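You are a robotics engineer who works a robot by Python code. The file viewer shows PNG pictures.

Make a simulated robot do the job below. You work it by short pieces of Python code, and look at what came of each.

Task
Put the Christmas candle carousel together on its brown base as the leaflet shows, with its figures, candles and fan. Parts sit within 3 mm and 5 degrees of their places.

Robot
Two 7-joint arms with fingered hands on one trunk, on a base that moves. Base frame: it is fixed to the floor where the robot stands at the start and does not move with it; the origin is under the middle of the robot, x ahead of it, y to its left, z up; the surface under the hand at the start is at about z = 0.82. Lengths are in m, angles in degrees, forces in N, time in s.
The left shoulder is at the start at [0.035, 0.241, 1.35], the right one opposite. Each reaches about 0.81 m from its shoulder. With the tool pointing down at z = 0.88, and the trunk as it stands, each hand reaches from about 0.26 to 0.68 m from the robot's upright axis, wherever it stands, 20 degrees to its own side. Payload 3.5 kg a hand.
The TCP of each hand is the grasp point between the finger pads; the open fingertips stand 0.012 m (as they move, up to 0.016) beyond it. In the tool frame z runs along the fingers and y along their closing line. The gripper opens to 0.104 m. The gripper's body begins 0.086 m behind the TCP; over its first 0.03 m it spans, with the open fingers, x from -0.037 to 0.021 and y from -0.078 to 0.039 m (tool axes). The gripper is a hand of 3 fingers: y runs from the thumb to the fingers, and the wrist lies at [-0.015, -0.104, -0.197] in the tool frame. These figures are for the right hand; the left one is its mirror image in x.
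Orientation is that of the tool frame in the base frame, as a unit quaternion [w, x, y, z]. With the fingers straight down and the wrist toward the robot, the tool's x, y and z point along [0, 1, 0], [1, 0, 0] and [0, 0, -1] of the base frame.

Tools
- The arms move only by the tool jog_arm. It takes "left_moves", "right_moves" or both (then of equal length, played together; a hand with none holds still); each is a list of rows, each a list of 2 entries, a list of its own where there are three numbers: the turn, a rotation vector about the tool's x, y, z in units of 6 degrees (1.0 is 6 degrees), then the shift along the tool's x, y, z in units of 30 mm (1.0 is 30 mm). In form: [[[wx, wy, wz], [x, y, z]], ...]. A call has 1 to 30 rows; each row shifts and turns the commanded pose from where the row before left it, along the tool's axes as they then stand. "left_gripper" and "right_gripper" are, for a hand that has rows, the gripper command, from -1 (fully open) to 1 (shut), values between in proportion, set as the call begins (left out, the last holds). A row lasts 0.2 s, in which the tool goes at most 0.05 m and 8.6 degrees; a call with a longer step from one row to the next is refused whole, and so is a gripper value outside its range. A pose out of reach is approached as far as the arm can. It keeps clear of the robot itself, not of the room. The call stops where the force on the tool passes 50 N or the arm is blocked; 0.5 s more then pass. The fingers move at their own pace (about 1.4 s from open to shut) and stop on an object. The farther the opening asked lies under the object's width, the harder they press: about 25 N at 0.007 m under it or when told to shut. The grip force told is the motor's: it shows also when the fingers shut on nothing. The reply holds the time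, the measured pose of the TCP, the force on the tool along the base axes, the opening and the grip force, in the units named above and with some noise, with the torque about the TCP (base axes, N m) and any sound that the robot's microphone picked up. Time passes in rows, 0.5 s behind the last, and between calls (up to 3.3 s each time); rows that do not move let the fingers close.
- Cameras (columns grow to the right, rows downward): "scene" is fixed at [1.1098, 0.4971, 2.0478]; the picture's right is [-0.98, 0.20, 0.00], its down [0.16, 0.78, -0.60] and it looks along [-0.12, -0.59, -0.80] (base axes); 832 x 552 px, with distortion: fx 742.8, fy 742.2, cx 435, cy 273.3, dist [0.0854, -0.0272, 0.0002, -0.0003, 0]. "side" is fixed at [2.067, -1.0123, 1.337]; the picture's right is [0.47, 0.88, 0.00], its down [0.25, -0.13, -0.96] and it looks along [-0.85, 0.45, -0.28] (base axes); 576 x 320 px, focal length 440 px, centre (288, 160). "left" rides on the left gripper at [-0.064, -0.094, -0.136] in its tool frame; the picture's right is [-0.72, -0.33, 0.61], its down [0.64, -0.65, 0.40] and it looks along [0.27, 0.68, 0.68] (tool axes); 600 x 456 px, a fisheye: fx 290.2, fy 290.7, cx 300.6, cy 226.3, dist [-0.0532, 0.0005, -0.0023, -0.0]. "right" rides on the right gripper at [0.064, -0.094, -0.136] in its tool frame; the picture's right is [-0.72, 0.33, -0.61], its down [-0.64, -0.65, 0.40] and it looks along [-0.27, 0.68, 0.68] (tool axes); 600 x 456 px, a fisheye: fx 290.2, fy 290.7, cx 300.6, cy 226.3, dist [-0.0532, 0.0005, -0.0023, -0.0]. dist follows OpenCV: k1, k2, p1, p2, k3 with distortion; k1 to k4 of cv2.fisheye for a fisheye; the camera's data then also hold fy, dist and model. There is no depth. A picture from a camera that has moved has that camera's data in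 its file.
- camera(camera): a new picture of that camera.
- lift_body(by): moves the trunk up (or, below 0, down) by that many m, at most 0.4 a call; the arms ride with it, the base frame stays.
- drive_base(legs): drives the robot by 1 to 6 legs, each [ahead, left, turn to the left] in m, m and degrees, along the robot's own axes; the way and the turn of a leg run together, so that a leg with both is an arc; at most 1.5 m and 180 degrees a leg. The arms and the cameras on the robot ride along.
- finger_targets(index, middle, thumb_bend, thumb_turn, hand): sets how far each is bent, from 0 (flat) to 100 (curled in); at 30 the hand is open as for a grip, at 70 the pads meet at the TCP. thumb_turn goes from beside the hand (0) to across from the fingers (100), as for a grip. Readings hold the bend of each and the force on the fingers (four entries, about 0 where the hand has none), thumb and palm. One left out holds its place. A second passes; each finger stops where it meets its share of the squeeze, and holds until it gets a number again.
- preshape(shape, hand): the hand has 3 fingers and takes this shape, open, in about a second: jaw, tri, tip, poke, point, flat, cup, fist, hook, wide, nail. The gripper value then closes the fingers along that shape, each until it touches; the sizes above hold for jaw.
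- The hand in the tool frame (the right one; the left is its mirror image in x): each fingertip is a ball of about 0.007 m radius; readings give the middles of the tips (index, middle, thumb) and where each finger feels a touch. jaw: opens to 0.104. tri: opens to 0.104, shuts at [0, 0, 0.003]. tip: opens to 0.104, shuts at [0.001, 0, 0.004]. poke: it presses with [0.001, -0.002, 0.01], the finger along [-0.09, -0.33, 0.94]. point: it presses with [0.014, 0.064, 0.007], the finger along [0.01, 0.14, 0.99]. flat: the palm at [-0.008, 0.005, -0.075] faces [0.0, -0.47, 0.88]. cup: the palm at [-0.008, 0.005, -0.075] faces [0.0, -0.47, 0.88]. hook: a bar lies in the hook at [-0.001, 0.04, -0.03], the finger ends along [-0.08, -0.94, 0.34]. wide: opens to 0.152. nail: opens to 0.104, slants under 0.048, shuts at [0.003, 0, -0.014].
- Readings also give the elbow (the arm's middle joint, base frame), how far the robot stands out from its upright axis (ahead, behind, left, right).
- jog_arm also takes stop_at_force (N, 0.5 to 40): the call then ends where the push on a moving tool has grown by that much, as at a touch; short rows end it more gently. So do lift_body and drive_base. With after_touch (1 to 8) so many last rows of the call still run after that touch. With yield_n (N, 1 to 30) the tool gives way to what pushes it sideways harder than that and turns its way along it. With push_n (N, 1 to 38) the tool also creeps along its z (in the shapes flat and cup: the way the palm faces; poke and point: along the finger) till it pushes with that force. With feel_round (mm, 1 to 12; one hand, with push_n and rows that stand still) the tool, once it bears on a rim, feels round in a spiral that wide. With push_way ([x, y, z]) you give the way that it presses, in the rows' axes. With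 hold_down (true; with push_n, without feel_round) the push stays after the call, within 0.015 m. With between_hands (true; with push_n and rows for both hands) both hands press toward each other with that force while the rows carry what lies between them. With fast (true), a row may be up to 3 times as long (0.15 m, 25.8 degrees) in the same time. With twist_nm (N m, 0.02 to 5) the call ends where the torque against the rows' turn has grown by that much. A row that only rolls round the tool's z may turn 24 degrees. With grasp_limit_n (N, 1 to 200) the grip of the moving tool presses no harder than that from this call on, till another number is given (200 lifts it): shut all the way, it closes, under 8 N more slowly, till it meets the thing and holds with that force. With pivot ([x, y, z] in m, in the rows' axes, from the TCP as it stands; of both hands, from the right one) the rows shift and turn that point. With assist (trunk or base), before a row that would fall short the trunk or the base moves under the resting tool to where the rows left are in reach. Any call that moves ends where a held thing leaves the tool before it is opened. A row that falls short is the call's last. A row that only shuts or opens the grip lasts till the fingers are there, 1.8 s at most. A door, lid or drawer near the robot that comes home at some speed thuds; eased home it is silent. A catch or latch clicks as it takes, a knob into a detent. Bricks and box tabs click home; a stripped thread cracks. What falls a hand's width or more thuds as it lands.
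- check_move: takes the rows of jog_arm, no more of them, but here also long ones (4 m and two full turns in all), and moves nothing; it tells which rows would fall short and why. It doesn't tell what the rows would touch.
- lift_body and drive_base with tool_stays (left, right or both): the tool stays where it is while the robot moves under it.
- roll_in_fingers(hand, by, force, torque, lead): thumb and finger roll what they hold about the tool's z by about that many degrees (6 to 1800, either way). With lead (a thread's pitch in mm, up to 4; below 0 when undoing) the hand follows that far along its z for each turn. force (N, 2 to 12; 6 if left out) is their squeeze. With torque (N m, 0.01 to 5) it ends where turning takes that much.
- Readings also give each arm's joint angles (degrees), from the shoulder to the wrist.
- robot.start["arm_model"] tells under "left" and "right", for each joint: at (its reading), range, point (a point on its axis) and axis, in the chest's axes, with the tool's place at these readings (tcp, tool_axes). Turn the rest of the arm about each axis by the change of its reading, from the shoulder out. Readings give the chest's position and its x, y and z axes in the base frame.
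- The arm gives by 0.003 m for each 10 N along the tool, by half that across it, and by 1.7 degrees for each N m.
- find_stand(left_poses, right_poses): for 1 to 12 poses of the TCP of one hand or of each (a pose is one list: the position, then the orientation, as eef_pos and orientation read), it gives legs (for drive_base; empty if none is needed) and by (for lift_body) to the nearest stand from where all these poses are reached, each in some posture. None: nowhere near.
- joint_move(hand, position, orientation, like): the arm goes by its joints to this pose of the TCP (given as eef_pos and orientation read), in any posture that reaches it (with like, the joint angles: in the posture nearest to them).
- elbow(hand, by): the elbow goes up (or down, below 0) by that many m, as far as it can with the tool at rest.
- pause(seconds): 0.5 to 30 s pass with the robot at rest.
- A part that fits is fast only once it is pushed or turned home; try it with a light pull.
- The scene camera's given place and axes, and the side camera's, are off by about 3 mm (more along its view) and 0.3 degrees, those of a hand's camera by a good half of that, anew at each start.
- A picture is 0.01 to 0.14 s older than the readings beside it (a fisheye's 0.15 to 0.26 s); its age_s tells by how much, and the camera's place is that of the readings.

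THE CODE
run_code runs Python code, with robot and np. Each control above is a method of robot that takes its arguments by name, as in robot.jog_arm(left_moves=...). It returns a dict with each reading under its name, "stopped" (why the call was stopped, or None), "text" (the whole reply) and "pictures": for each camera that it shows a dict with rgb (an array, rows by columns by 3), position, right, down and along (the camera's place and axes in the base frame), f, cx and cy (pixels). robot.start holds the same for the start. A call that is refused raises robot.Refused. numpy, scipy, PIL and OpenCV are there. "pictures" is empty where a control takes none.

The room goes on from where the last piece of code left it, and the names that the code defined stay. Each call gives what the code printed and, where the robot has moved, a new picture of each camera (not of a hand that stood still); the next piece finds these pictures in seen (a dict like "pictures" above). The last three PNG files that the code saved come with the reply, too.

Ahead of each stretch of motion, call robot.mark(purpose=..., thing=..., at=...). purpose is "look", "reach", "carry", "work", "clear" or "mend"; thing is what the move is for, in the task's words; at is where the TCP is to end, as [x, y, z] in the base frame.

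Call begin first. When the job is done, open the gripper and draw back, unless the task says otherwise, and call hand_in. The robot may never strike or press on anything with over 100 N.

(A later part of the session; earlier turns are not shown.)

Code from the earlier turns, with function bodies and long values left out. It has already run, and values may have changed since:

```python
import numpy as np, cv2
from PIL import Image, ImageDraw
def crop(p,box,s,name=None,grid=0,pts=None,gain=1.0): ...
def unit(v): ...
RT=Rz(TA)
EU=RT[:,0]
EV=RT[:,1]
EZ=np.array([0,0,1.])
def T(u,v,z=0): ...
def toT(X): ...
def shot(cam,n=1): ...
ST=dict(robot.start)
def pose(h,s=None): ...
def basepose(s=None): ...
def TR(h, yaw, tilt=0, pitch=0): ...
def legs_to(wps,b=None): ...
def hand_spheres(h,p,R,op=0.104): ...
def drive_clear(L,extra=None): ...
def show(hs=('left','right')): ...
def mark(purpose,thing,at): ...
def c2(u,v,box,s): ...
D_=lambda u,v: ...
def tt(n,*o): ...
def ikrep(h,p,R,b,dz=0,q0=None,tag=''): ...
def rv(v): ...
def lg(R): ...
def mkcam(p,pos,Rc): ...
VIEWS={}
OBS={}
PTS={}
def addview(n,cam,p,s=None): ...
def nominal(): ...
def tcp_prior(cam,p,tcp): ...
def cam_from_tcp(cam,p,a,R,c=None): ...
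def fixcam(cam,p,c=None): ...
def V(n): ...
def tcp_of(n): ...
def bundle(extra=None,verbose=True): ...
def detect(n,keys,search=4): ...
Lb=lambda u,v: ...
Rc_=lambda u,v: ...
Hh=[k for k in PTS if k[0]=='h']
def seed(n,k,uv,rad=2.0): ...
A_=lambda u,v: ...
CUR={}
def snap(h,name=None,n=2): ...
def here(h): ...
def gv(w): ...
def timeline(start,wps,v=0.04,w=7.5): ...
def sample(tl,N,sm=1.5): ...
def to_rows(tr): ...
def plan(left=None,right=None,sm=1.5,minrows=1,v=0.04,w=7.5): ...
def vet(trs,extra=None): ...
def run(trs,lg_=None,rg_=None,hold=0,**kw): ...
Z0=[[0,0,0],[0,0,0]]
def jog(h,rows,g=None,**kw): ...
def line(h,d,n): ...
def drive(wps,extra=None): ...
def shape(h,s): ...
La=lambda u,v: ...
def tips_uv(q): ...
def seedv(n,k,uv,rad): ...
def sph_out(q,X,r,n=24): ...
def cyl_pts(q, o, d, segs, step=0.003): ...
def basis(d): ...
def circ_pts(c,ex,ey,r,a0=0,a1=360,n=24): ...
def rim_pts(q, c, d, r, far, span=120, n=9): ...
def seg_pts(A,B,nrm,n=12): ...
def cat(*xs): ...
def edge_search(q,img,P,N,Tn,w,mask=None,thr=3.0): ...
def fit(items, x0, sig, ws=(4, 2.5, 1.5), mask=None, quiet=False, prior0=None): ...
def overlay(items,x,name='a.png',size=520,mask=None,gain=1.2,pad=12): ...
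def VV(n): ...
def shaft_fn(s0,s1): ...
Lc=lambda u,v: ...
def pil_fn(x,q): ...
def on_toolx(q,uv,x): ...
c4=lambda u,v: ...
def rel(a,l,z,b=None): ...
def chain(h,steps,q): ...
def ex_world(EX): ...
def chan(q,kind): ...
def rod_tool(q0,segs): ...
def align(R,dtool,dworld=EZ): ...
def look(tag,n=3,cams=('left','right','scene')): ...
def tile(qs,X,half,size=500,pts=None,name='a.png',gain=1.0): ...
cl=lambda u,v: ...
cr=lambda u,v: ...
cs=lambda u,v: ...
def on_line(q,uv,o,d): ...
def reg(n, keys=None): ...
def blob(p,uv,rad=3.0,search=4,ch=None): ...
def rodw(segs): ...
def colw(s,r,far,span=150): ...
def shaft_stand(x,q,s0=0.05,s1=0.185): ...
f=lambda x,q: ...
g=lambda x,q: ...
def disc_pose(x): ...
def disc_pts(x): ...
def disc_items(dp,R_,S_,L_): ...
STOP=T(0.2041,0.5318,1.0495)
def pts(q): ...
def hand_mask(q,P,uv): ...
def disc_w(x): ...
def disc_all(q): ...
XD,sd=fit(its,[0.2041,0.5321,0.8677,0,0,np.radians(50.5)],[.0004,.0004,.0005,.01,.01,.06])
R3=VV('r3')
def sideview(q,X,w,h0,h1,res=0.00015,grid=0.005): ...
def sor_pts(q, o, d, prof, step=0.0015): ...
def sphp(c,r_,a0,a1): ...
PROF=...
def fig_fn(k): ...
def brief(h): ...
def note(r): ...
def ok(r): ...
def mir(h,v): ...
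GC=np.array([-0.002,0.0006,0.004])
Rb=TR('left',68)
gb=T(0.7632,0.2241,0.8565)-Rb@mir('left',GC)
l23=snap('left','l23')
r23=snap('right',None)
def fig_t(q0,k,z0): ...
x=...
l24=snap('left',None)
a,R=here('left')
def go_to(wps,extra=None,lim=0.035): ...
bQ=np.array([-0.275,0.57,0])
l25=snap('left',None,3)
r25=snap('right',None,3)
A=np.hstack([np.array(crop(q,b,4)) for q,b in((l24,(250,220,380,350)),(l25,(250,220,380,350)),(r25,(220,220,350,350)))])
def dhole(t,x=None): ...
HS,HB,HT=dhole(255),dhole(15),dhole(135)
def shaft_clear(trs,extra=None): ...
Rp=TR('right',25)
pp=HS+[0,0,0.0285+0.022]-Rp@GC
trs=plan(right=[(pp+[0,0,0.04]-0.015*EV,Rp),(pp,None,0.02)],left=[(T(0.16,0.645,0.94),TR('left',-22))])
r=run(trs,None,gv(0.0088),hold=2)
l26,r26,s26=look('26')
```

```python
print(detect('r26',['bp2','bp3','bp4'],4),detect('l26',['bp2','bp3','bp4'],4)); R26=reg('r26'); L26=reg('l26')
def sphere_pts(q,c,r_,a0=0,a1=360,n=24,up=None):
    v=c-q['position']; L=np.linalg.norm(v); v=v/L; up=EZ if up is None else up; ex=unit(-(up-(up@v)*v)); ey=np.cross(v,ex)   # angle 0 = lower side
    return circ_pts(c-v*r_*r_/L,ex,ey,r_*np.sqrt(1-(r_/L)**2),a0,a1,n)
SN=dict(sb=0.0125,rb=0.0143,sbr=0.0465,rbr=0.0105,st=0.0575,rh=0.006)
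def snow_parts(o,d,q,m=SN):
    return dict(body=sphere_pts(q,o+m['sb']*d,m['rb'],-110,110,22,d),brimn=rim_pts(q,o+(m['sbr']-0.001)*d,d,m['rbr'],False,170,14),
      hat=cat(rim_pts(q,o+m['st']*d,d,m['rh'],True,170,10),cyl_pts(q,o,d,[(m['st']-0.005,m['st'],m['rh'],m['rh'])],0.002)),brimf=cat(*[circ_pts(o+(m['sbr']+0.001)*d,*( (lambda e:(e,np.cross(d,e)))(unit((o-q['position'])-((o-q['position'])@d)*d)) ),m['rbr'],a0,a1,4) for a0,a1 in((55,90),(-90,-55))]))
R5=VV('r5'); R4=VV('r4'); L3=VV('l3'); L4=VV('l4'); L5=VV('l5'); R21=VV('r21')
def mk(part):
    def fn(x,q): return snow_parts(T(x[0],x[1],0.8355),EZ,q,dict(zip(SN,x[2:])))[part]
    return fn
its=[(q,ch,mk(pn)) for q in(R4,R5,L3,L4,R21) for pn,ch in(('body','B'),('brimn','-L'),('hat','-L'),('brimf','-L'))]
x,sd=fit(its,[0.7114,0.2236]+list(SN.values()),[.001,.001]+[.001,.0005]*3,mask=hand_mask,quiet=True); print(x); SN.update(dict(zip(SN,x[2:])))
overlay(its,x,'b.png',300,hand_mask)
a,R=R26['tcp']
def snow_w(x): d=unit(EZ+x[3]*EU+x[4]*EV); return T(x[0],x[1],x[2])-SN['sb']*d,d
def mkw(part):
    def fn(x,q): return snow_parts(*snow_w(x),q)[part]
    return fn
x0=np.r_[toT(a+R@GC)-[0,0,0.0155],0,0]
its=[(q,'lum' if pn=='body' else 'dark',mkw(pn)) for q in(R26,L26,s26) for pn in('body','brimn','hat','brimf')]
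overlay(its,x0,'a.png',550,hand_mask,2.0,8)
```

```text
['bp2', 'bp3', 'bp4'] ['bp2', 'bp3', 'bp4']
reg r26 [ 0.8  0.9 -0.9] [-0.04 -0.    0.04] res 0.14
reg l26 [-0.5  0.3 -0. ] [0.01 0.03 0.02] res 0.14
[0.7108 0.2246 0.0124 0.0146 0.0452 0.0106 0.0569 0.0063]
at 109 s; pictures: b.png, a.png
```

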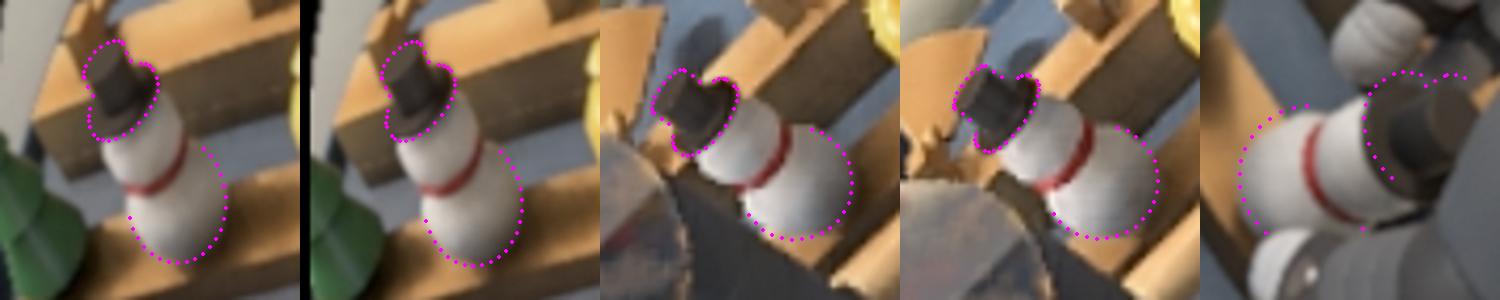

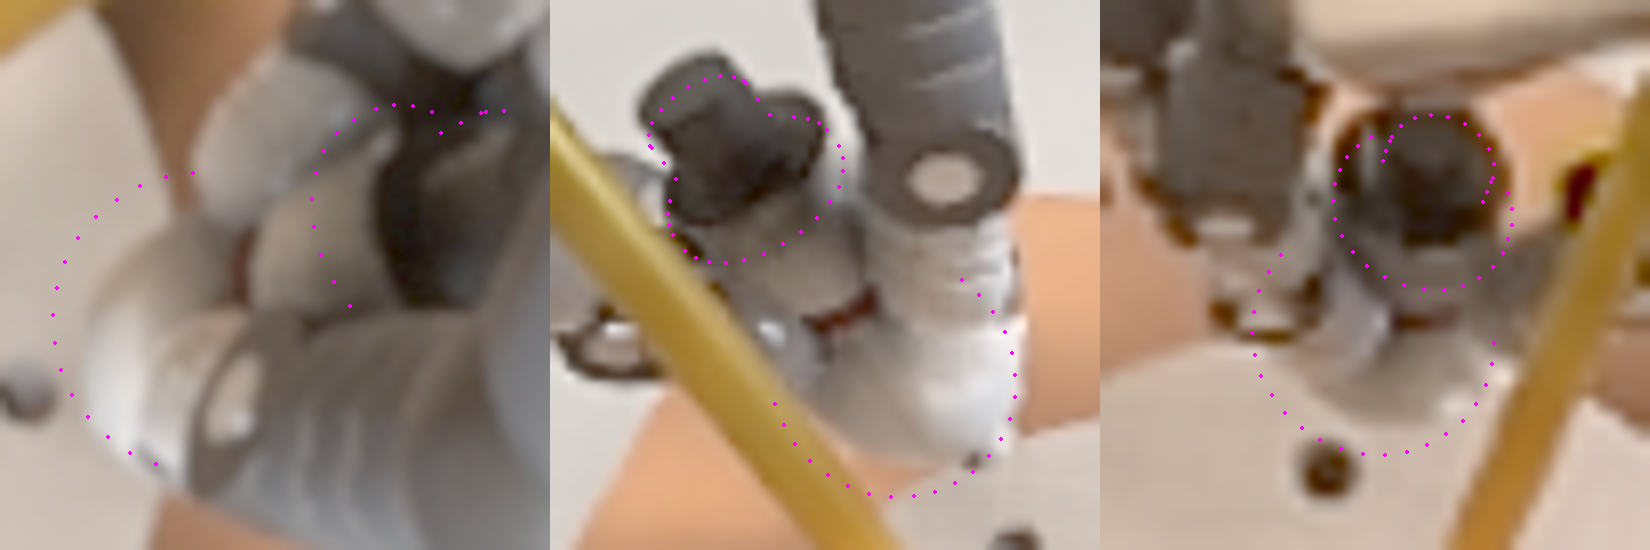

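```python
its=[(R26,'B',mkw('body')),(R26,'dark',mkw('brimn')),(L26,'B',mkw('body')),(L26,'dark',mkw('brimn')),(L26,'dark',mkw('hat')),(L26,'dark',mkw('brimf')),(s26,'dark',mkw('body'),0.6),(s26,'dark',mkw('brimn'),0.6)]
x1=x0+np.r_[(R@[-0.004,0,-0.002])@RT,(R@[-0.05,0,0]@RT)[:2]]
x,sd=fit(its,x1,[.003,.003,.003,.15,.15],ws=(5,3,2,1.5),mask=hand_mask); print(x,sd)
o,d=snow_w(x); print('tool: body',R.T@(T(*x[:3])-a),'dir',R.T@d,'foot-hole',(o-HS)@RT)
print('peg tip',on_line(L26,c2(883-550,337,(326,75),5.612),o,d))
overlay(its,x,'a.png',500,hand_mask,2.0,8)
```

```text
fit ['5/22 0.62', '7/14 0.14', '11/22 0.47', '12/14 0.47', '16/16 0.29', '8/8 0.16', '14/22 0.70', '11/14 0.45']
[ 0.2291  0.4964  0.902   0.1024 -0.0046] [0.0003 0.0002 0.0002 0.006  0.0063]
tool: body [-0.0055 -0.0006  0.0189] dir [-0.0502  0.0939 -0.9943] foot-hole [-0.0003 -0.0041  0.0221]
peg tip (array([ 0.6898, -0.0415,  0.8828]), np.float64(-0.006833366551044521), array([ 1.3, -1. ]))
at 109 s; pictures: a.png
```

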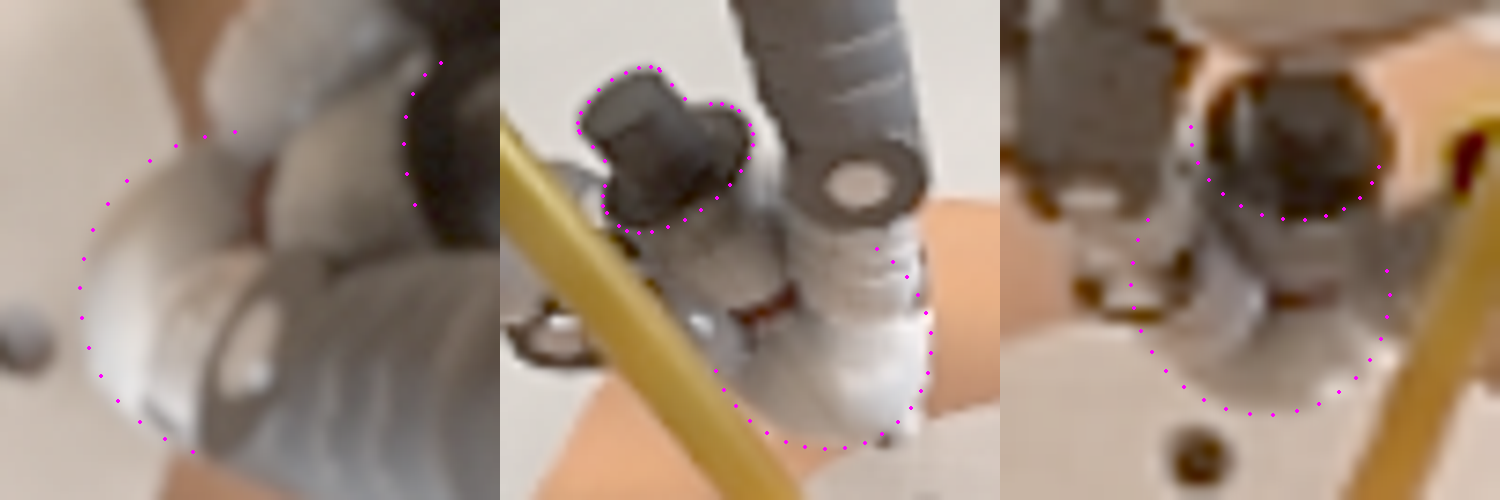

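```python
d=unit(EZ+0.072*EU-0.005*EV); o=T(x[0]+0.0003,x[1],x[2])-SN['sb']*d
CUR['right']=(a,R); dt=R.T@d; ft=R.T@(o-a); SNT=(dt,ft)
Rh=align(R,dt); ph=HS-Rh@ft
trs=plan(right=[(ph+[0,0,0.013],Rh,0.005),(ph+[0,0,0.009],None,0.002),(ph-[0,0,0.004],None,0.002)],w=2.5,sm=1)
shaft_clear(trs)
mark('carry','snowman',ph)
r=run(trs,stop_at_force=3); brief('right'); p_,R_n=pose('right'); print('foot-hole',(p_+R_n@ft-HS)@RT)
l27,r27,s27=look('27')
tile([r27,l27,s27],HS+[0,0,0.02],0.04,500,np.array([HS,HB,HT]),'a.png',1.6)
```

```text
shaft clearance {'right': np.float64(0.003)}
right miss mm [ 0.5 -0.8  1.1] deg [-0.1  0.4 -0. ]
right w 0.0116 g 10.0 ff [4.2, 7.5, 0.1, 0.0, 8.1, 0.0] tips [[0.006, 0.0096, 0.0029], [-0.0108, 0.0139, 0.0043], [0.001, -0.0136, 0.0034]] touch [[0.0015, 0.0097, 0.0045], [-0.0079, 0.0117, 0.0073], [-0.0017, -0.0082, 0.0028]] F [ 1.2 -1.3  3.5]
foot-hole [ 0.0003 -0.0008 -0.0029]
tile r27 (np.int64(229), np.int64(227)) 4.167
tile l27 (np.int64(344), np.int64(96)) 6.579
tile s27 (np.int64(585), np.int64(375)) 10.417
at 112 s; pictures: scene, right, side, a.png
```

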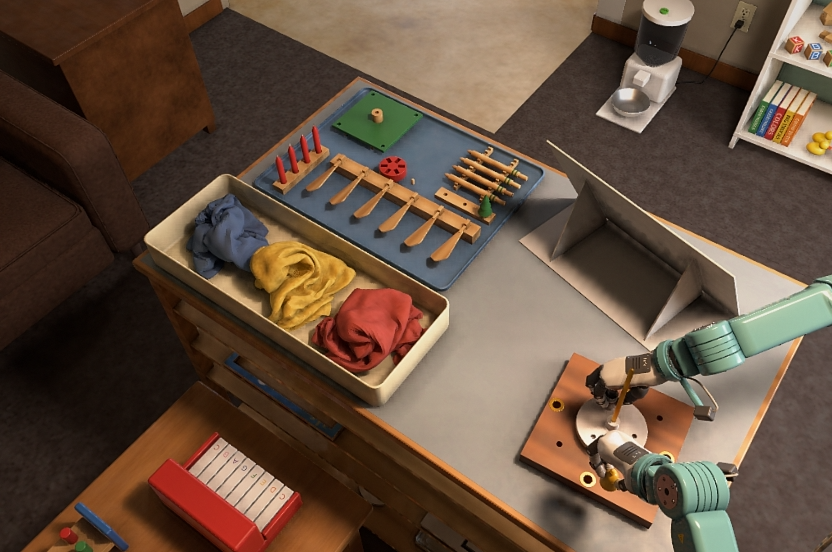

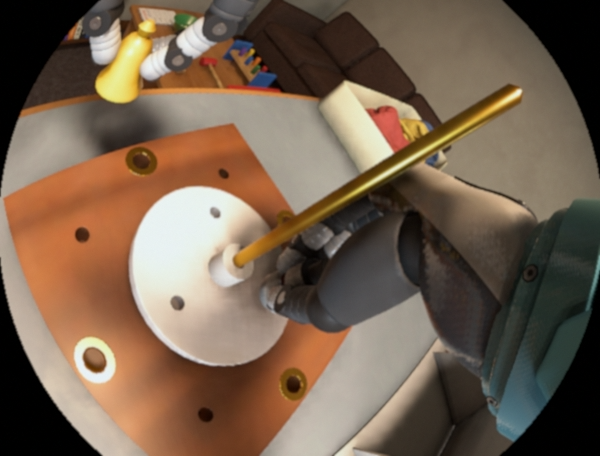

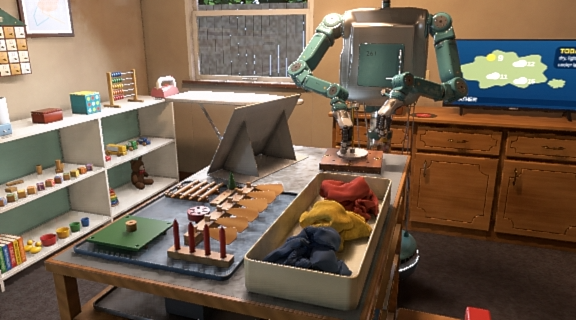

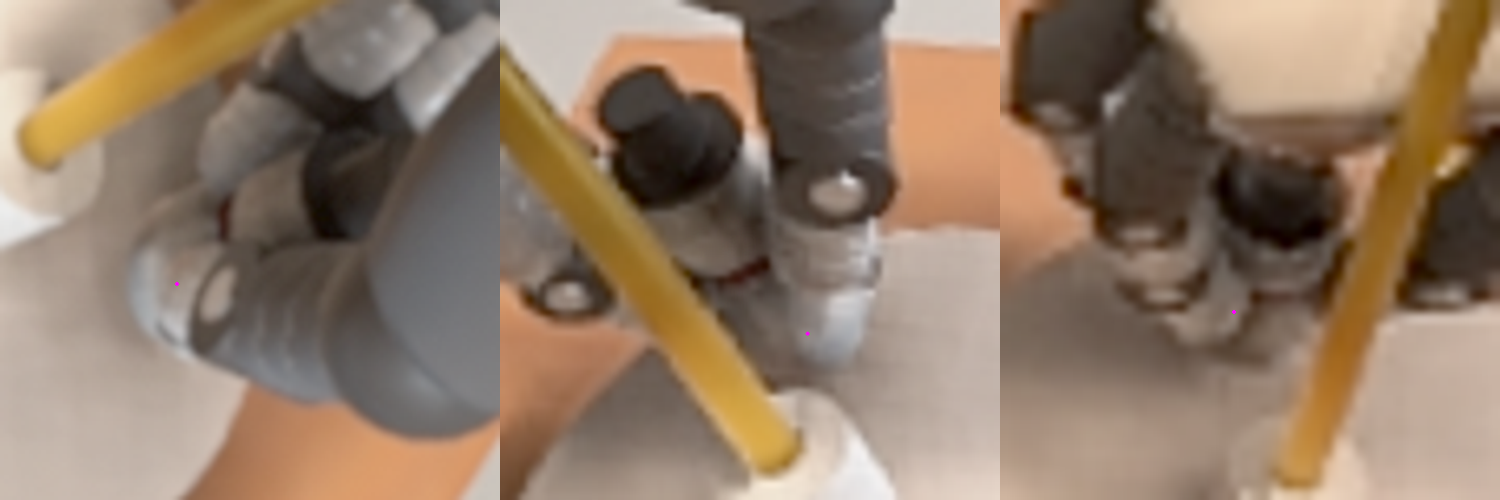

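```python
print(detect('r27',['bp2','bp3','bp4'],4)); R27=reg('r27'); L27=dict(L26); L27['rgb']=l27['rgb']; VIEWS.pop('l27'); OBS.pop('l27')
its=[(R27,'dark',mkw('body')),(R27,'dark',mkw('brimn')),(L27,'dark',mkw('brimn')),(L27,'dark',mkw('hat')),(L27,'dark',mkw('brimf')),(s27,'dark',mkw('brimn'),0.6)]
x,sd=fit(its,np.r_[toT(HS)+[0,0,0.0124],0,0],[.001,.001,.004,.06,.06],ws=(4,2,1.5),mask=hand_mask); print(x,sd,'foot-hole',(snow_w(x)[0]-HS)@RT)
its2=disc_all(R27)[:4]+disc_all(L27)[1:4]; xx,sd=fit(its2,XD,[.0005,.0005,.001,.03,.03,.06],mask=hand_mask); print(xx,np.degrees(xx[3:5]),np.degrees(xx[5])+135,'hole',toT(dhole(255,xx)))
overlay(its,x,'a.png',400,hand_mask,2.0,8)
```

```text
['bp2', 'bp3', 'bp4']
reg r27 [ 0.1  0.8 -0.1] [-0.04  0.01  0.06] res 0.23
fit ['7/22 0.21', '6/14 0.61', '14/14 0.24', '16/16 0.21', '8/8 0.43', '14/14 0.26']
[0.2254 0.4987 0.8774 0.1079 0.0437] [0.0004 0.0001 0.0004 0.0089 0.0067] foot-hole [-0.0041 -0.0024 -0.0026]
fit ['13/24 0.13', '19/24 0.21', '11/12 0.45', '8/12 0.68', '21/24 0.17', '12/12 0.18', '11/12 0.28']
[0.2038 0.5321 0.8681 0.0513 0.0422 0.8852] [2.939  2.4154] 185.7159054215981 hole [0.2271 0.4997 0.8654]
at 112 s; pictures: a.png
```

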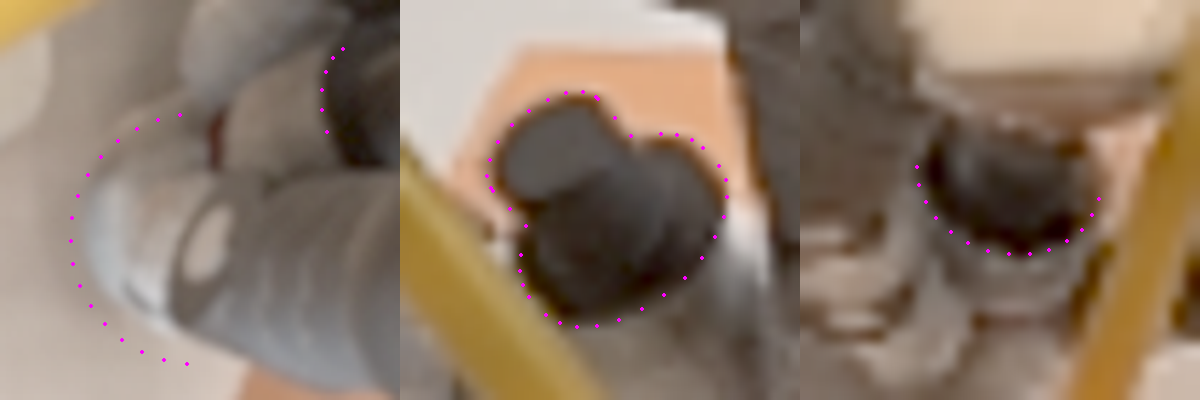

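```python
BL=dict(rb=0.0155,sb=0.001,rw=0.0108,sk=0.0415,rk=0.005,sd=0.026)
def bell_parts(o,d,q,m=BL):
    return dict(rim=rim_pts(q,o+m['sb']*d,d,m['rb'],False,170,16),side=cyl_pts(q,o,d,[(0.017,0.025,m['rw']+0.0002,m['rw']-0.0003)],0.0015),
                knob=sphere_pts(q,o+m['sk']*d,m['rk'],80,280,10,d),dome=sor_pts(q,o,d,[sphp(m['sd'],m['rw']-0.0004,5,40)]))
L23=VV('l23'); print(detect('l23',Hh+['r135'],5)); L23=reg('l23')
def mkb(part):
    def fn(x,q): return bell_parts(T(x[0],x[1],0.8355),EZ,q,dict(zip(BL,x[2:])))[part]
    return fn
its=[(q,'GB',mkb(pn)) for q in(R3,R4,R5,L3,L4,L23) for pn in('rim','side','knob','dome')]
x,sd=fit(its,[0.7632,0.2241]+list(BL.values()),[.002,.002,.001,.002,.0005,.002,.0005,.002],mask=hand_mask,quiet=True); print(x); BL.update(dict(zip(BL,x[2:])))
overlay(its,x,'b.png',250,hand_mask)
al,Rl=L26['tcp']
def bell_w(x): d=unit(EZ+x[3]*EU+x[4]*EV); return T(x[0],x[1],x[2])-0.021*d,d
def mkbw(part):
    def fn(x,q): return bell_parts(*bell_w(x),q)[part]
    return fn
its=[(q,'GB',mkbw(pn)) for q in(R26,R27,L26) for pn in('rim','side','knob','dome')]
xb,sd=fit(its,np.r_[toT(al+Rl@mir('left',GC)),0,0],[.003,.003,.003,.15,.15],ws=(5,3,2,1.5),mask=hand_mask); print(xb,sd)
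o,d=bell_w(xb); BT=(Rl.T@d,Rl.T@(o-al)); print(BT)
overlay(its,xb,'a.png',400,hand_mask)
```

```text
['h90', 'h30', 'h330', 'h270', 'h210', 'h150', 'r135']
reg l23 [-1.1  1.7  0.2] [-0.04  0.02 -0.04] res 1.02
[0.7631 0.2239 0.0144 0.0001 0.0106 0.04   0.0047 0.025 ]
fit ['16/16 0.14', '0/12 1.50', '10/10 0.40', '5/8 0.75', '16/16 0.14', '0/12 1.50', '10/10 0.26', '3/8 0.99', '13/16 0.15', '6/12 0.05', '4/10 0.34', '4/8 0.11']
[0.1613 0.6461 0.9353 0.0531 0.0078] [0.0001 0.0001 0.0001 0.0044 0.0057]
(array([ 0.0276,  0.0475, -0.9985]), array([0.0004, 0.0003, 0.0249]))
at 112 s; pictures: b.png, a.png
```

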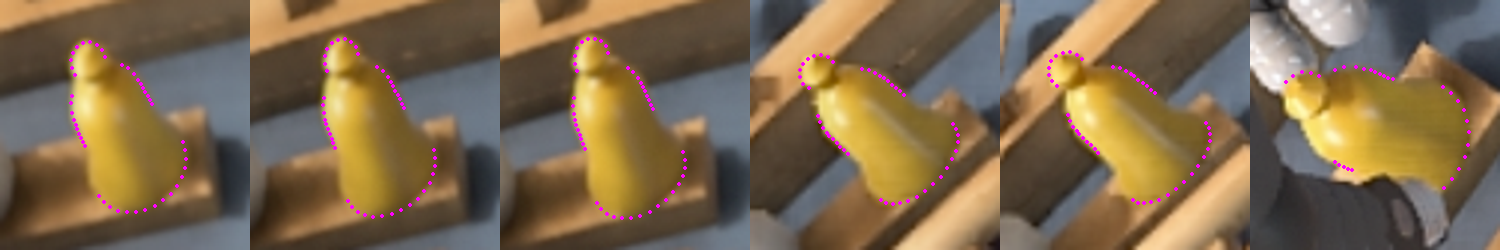

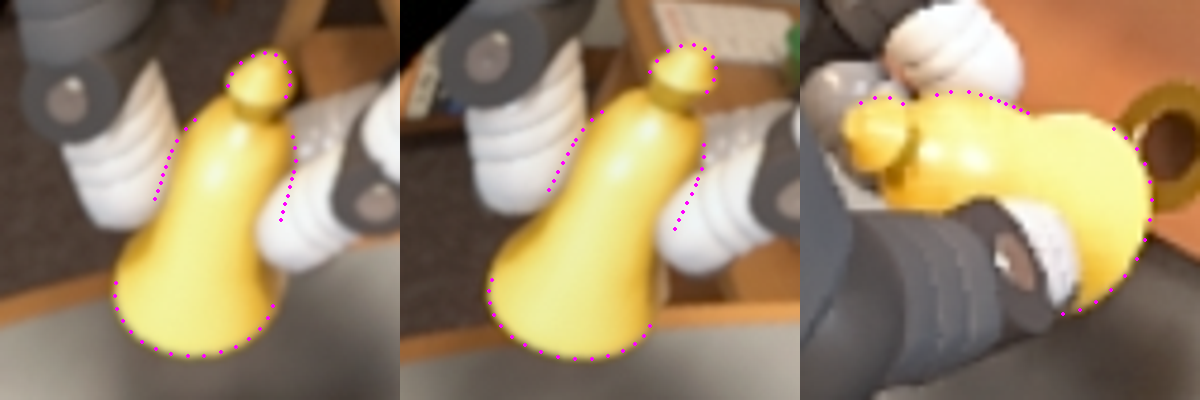

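```python
def release(h,w,up=0.002):
    r=jog(h,line(h,[0,0,up],1)+[Z0],gv(w)) if up else jog(h,[Z0],gv(w))
    if ST[h+'_gripper_width']<w-0.005: r=jog(h,[Z0])
    print('released',ST[h+'_gripper_width'],ST.get(h+'_touch')); return r
a,R=R27['tcp']; CUR['right']=(a,R)
mark('clear','snowman',T(0.15,0.44,0.95))
release('right',0.034,0.003)
a=here('right')[0]
trs=plan(right=[(a+[0,0,0.02],None,0.012),(a+[0,0,0.05]-0.01*EV,None,0.025),(T(0.15,0.435,0.95),TR('right',22))]); shaft_clear(trs)
r=run(trs); ok(r)
s28=fixcam('scene',shot('scene',3))
CUR['left']=(al,Rl); dt,ft=BT
Rh=align(TR('left',-22),dt); ph=HB-Rh@ft
trs=plan(left=[(ph+[0,0,0.035]+0.012*EV,Rh,0.03),(ph+[0,0,0.013],None,0.01)]); shaft_clear(trs)
mark('carry','bell',ph)
r=run(trs,hold=2); ok(r); brief('left')
l29,r29,s29=look('29')
print(detect('r29',['bp2','bp3','bp4'],4),detect('l29',['bp2','bp3','bp4'],4)); R29=reg('r29'); L29=reg('l29')
its=[(q,'GB',mkbw(pn)) for q in(R29,L29) for pn in('rim','side','knob','dome')]+[(s29,'GB',mkbw('rim'),0.6)]
al,Rl=L29['tcp']; xb,sd=fit(its,np.r_[toT(al+Rl@(ft+0.021*dt)),0,0],[.002,.002,.002,.05,.05],ws=(3,2,1.5),mask=hand_mask); o,d=bell_w(xb); print(xb,Rl.T@d,Rl.T@(o-al))
dd=disc_all(R29); dl=disc_all(L29); its2=[dd[1],dd[2],dd[3],dl[1],dl[2],dl[3]]; xx,sd=fit(its2,XD,[.0005,.0005,.001,.03,.03,.06],mask=hand_mask); print(xx,np.degrees(xx[3:5]),np.degrees(xx[5])+135,'foot-hole',(o-dhole(15,xx))@RT)
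tile([R29,L29,s29],T(0.21,0.535,0.885),0.075,550,lambda q:np.vstack([bell_parts(o,d,q)['rim'][0]]+[dhole(t,xx) for t in(15,135,255)]),'a.png')
```

```text
released 0.0347 None
shaft clearance {'right': np.float64(0.003)}
right miss mm [0.4 0.2 1.3] deg [ 0.2 -0.   0.2]
shaft clearance {'left': np.float64(0.008)}
left miss mm [ 0.1 -0.   0.2] deg [-0.1  0.2  0. ]
left w 0.0173 g 15.7 ff [8.2, 5.6, 0.0, 0.0, 12.6, 0.0] tips [[-0.0064, 0.0138, 0.0027], [0.0111, 0.0136, 0.003], [0.001, -0.013, 0.0023]] touch [[-0.0041, 0.0116, 0.0026], [0.0079, 0.0101, 0.0031], [0.0011, -0.0076, 0.0012]] F [-0.1 -0.2 -0.2]
['bp3', 'bp4'] ['bp3', 'bp4']
reg r29 [-0.5  0.5 -0.8] [0.01 0.   0.01] res 0.15
reg l29 [ 0.2  0.5 -0. ] [0.   0.01 0.01] res 0.02
fit ['16/16 0.12', '7/12 0.77', '10/10 0.14', '8/8 0.36', '13/16 0.09', '6/12 0.08', '4/10 0.17', '4/8 0.15', '15/16 0.19']
[ 0.2189  0.5689  0.9018 -0.0074 -0.0133] [ 0.0095  0.0434 -0.999 ] [0.001  0.0005 0.0247]
fit ['15/24 0.64', '8/12 0.23', '10/12 0.38', '19/24 0.19', '0/12 0.00', '7/12 0.67']
[0.2035 0.5322 0.8644 0.0203 0.0765 0.8897] [1.1611 4.3824] 185.97879060616856 foot-hole [-0.0008  0.0005  0.0169]
tile r29 (np.int64(154), np.int64(100)) 3.571
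tile l29 (np.int64(256), np.int64(146)) 2.523
tile s29 (np.int64(562), np.int64(373)) 5.851
at 117 s; pictures: scene, right, left, side, a.png
```

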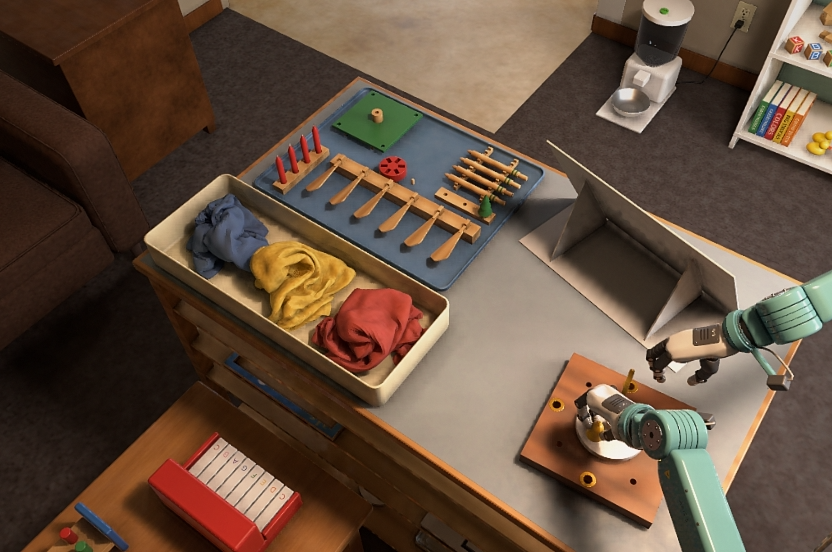

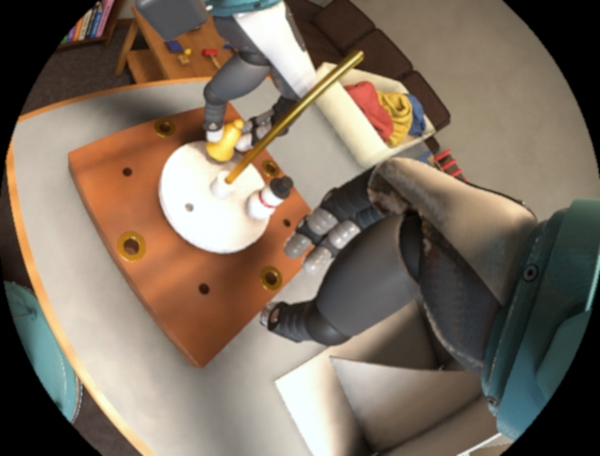

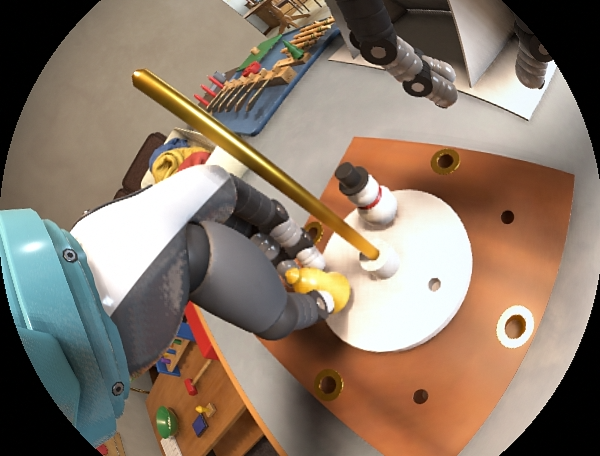

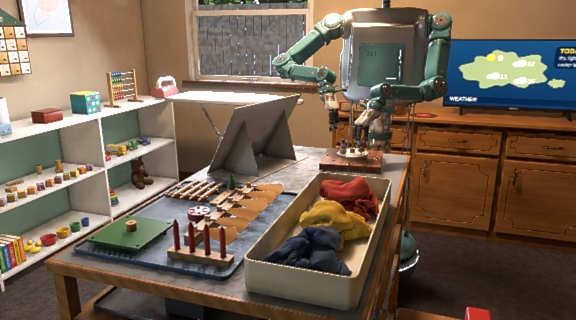

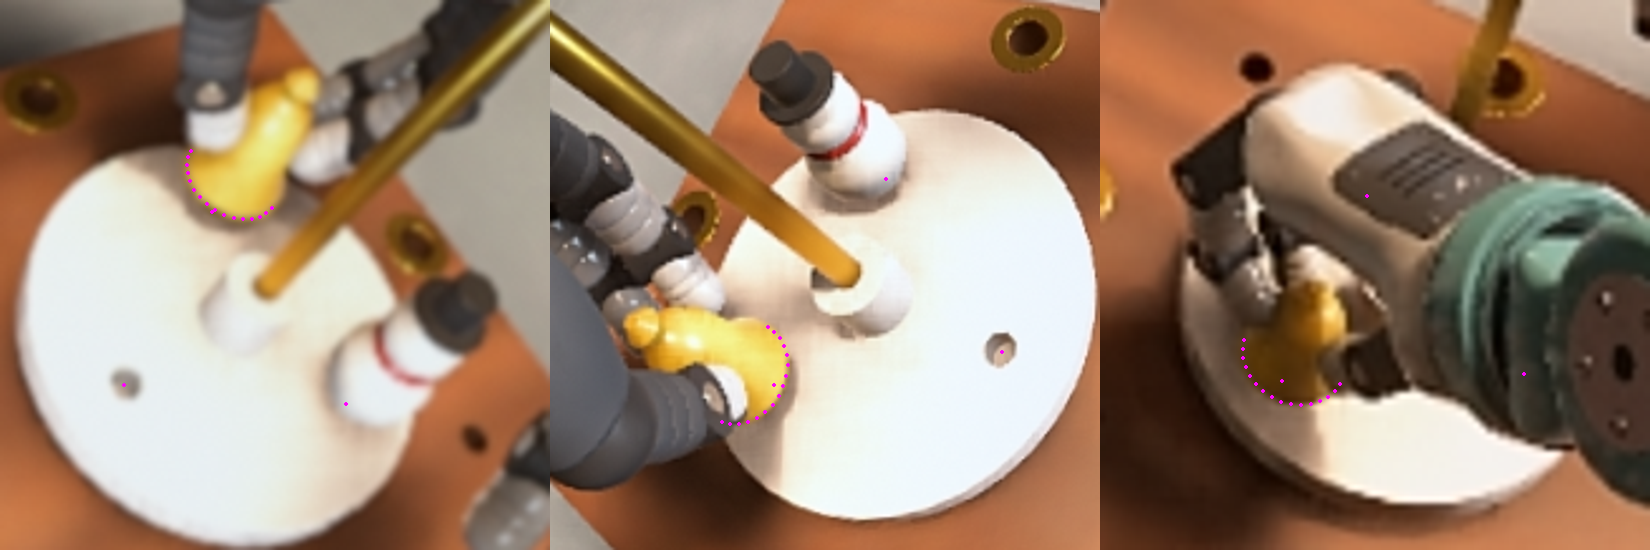

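```python
def d_hole(t):
    def fn(x,q):
        c,M=disc_w(x); return circ_pts(c+0.04*M@[np.cos(np.radians(t)),np.sin(np.radians(t)),0],M[:,0],M[:,1],0.0036,0,360,14)
    return fn
def d_sil(far,span=150):
    def fn(x,q):
        c,M=disc_w(x); return rim_pts(q,c-(0 if far else 0.0098)*M[:,2],M[:,2],0.06,far,span,24)
    return fn
its2=[(q,'B',d_sil(f_)) for q in(R29,L29) for f_ in(True,False)]+[(R29,'-L',d_hole(135)),(L29,'-L',d_hole(135)),(s28,'-L',d_hole(135)),(s28,'-L',d_hole(15))]
XD2,sd=fit(its2,XD,[.0005,.0005,.0005,.02,.02,.06],mask=hand_mask); print(XD2,np.degrees(XD2[3:5]),np.degrees(XD2[5])+135,'foot-hole',(o-dhole(15,XD2))@RT)
overlay(its2,XD2,'a.png',420,hand_mask,1.0)
```

```text
fit ['12/24 0.15', '24/24 0.19', '12/24 0.22', '19/24 0.12', '14/14 0.21', '3/14 0.93', '14/14 0.20', '14/14 0.11']
[0.2039 0.5322 0.8676 0.0247 0.0204 0.8987] [1.4164 1.1696] 186.49200240107953 foot-hole [-0.0008  0.0003  0.0127]
at 117 s; pictures: a.png
```

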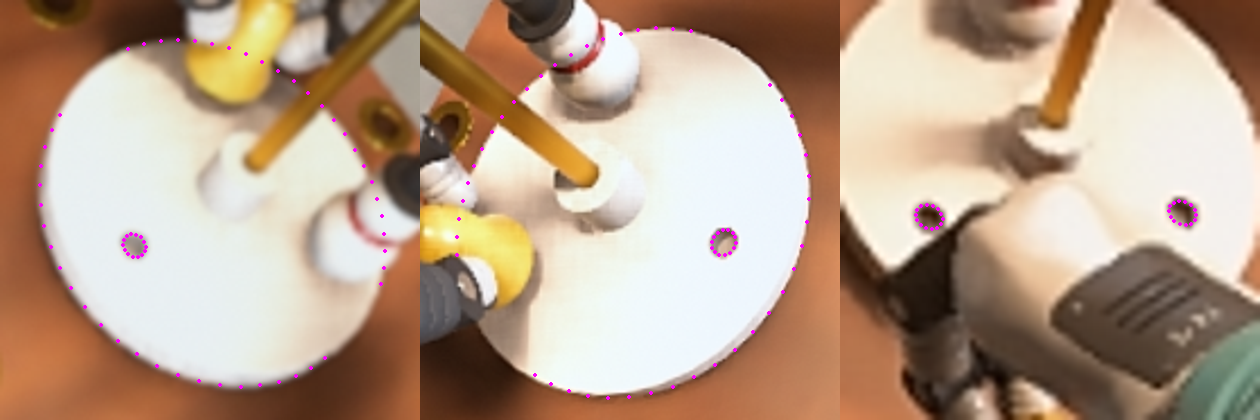

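```python
XD=XD2; HB=dhole(15); CUR['left']=(al,Rl); dt=Rl.T@d; ft=Rl.T@(o-al)
Rh=align(Rl,dt); ph=HB-Rh@ft
trs=plan(left=[(ph+[0,0,0.0115],Rh,0.0015),(ph-[0,0,0.0045],None,0.002)],w=2.5,sm=1)
mark('carry','bell',ph)
r=run(trs,stop_at_force=3); brief('left'); p_,R_n=pose('left'); print('foot-hole',(p_+R_n@ft-HB)@RT)
l30,r30,s30=look('30')
print(detect('l30',['bp3','bp4'],4)); L30=reg('l30'); R30=dict(R29); R30['rgb']=r30['rgb']; VIEWS.pop('r30'); OBS.pop('r30')
its=[(q,'GB',mkbw(pn)) for q in(R30,L30) for pn in('rim','side','knob','dome')]
al,Rl=L30['tcp']; xb,sd=fit(its,np.r_[toT(al+Rl@(ft+0.021*dt)),0,0],[.002,.002,.002,.05,.05],ws=(4,2,1.5),mask=hand_mask); o,d=bell_w(xb)
its2=[(q,'B',d_sil(f_)) for q in(R30,L30) for f_ in(True,False)]+[(R30,'-L',d_hole(135)),(L30,'-L',d_hole(135))]
xx,sd=fit(its2,XD,[.0005,.0005,.0005,.04,.04,.06],ws=(6,3,2,1.5),mask=hand_mask); print(xb,np.degrees(xx[3:5]),np.degrees(xx[5])+135,'foot-hole',(o-dhole(15,xx))@RT)
tile([R30,L30],HB+[0,0,0.015],0.04,450,lambda q:bell_parts(o,d,q)['rim'][0],'a.png')
```

```text
left miss mm [-0.2  0.3  3.5] deg [ 0.  -0.2  0. ]
STOPPED stopped in row 10 (left hand): the force on the tool changed by as much as was asked; the 
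left w 0.0175 g 16.3 ff [8.9, 4.4, 0.0, 0.1, 12.5, 0.0] tips [[-0.0064, 0.0156, 0.0029], [0.0111, 0.0136, 0.003], [0.0002, -0.0127, 0.0019]] touch [[-0.0046, 0.011, 0.0026], [0.0074, 0.01, 0.0026], [0.0011, -0.0076, 0.0022]] F [-0.3  1.4  0. ]
foot-hole [-0.0001  0.0003 -0.001 ]
['bp3', 'bp4']
reg l30 [ 0.4  0.4 -1.4] [-0.01  0.03  0.02] res 0.12
fit ['16/16 0.49', '7/12 0.74', '10/10 0.17', '8/8 0.50', '13/16 0.21', '6/12 0.16', '4/10 0.26', '4/8 0.07']
fit ['14/24 0.17', '24/24 0.18', '10/24 0.24', '18/24 0.13', '14/14 0.29', '5/14 0.95']
[ 0.2202  0.5691  0.888  -0.003   0.0094] [-1.5635  2.0927] 184.85045519898404 foot-hole [-0.0007 -0.0002  0.0007]
tile r29 (np.int64(182), np.int64(110)) 5.921
tile l30 (np.int64(257), np.int64(226)) 3.689
at 120 s; pictures: scene, left, side, a.png
```

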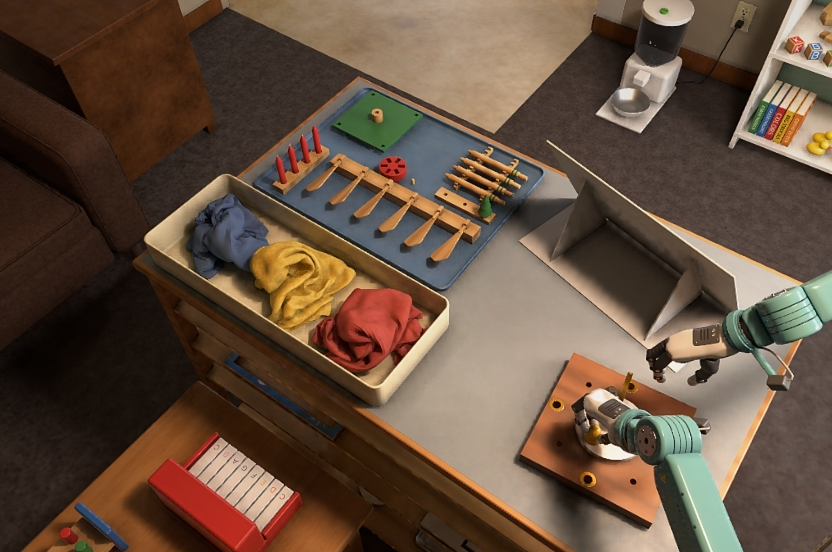

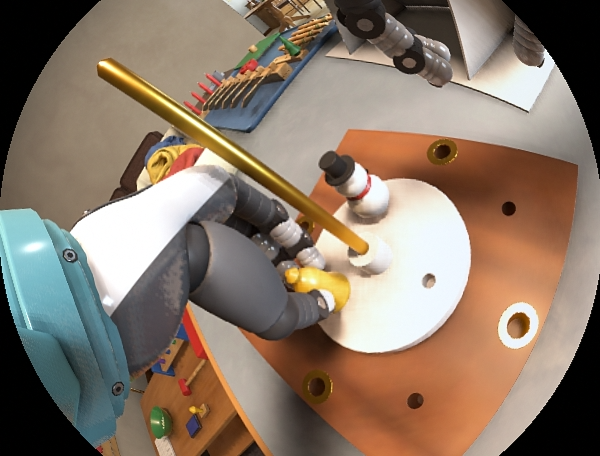

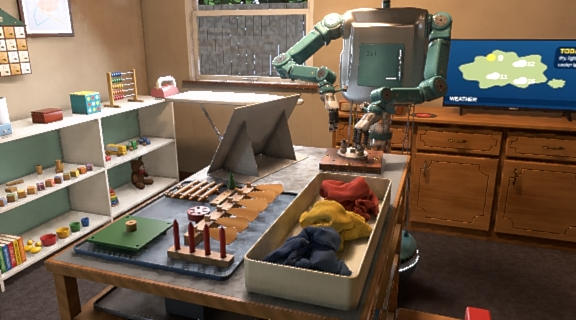

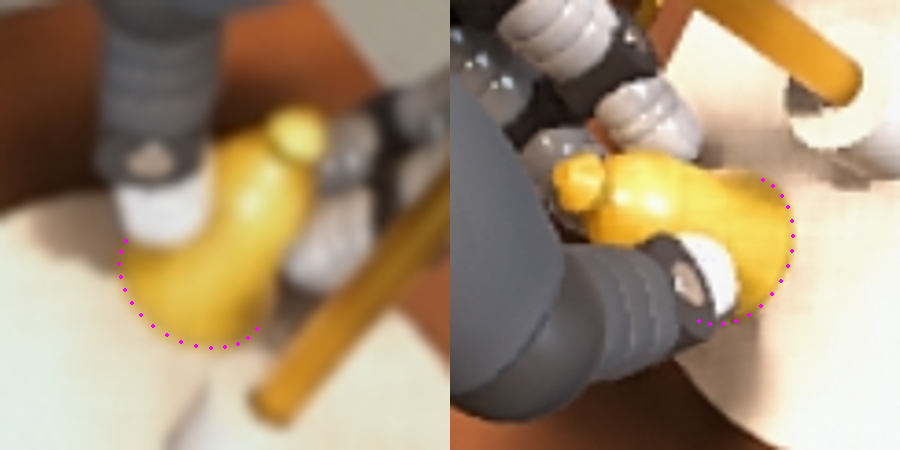

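```python
CUR['left']=(al,Rl); hd=basepose()[2]
mark('clear','bell',rel(0.34,0.19,1.03))
release('left',0.036,0.001)
a=here('left')[0]
trs=plan(left=[(a+[0,0,0.02]+0.002*EV,None,0.012),(a+[0,0,0.05]+0.02*EV,None,0.025),(rel(0.335,0.19,1.03),TR('left',hd))],right=[(rel(0.37,-0.14,1.04),TR('right',hd+12))]); shaft_clear(trs)
r=run(trs,gv(0.019)); ok(r)
bP=np.array([0.715,-0.31,90])
mark('reach','tree and pillar',rel(0.37,-0.14,1.04,bP))
go_to([(-0.2,-0.41,90),bP]); show()
s31=fixcam('scene',shot('scene',4))
its=[(s31,'B',d_sil(True,100)),(s31,'B',d_sil(False)),(s31,'-L',d_hole(135))]
XD,sd=fit(its,XD,[.0005,.0005,.0003,.03,.03,.08]); print(XD,np.degrees(XD[3:5]),np.degrees(XD[5])+135)
tile([s31],T(0.204,0.532,0.92),0.09,500,np.array([dhole(135),STOP]),'a.png')
```

```text
released 0.0355 None
shaft clearance {'left': np.float64(0.01), 'right': np.float64(0.055)}
left miss mm [ 2.1 -1.  -0.3] deg [0.3 0.2 0.1]
right miss mm [-0.4 -0.8 -0.4] deg [0.1 0.3 0.1]
{'base': 0.035, 'leftleaf': 0.085, 'rightleaf': 0.087}
{'cut short': 'leg 1'}
base [ 0.71  -0.307 90.3  ]
t 134.8 stop None base [ 0.71  -0.307 90.3  ] chest z 1.3515
left [0.5174 0.0281 1.0307] y [-0.005  1.    -0.006] z [-0.008 -0.006 -1.   ] w 0.0202 g 0.0 F [-0.1  0.1 -0.5] q [  8  36 -31 144  10 -99  47]
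right [0.8472 0.0609 1.0395] y [-0.212  0.977 -0.005] z [-0.002 -0.005 -1.   ] w 0.0348 g 0.1 F [-0.4  0.9 -1. ] q [ 42  46 -63 136  25 -88  62]
fit ['23/24 0.12', '24/24 0.08', '14/14 0.14']
[0.204  0.5295 0.8676 0.0851 0.0204 0.8187] [4.8784 1.1711] 181.90592667638435
tile None (np.int64(559), np.int64(353)) 4.31
at 135 s; pictures: scene, right, left, side, a.png
```

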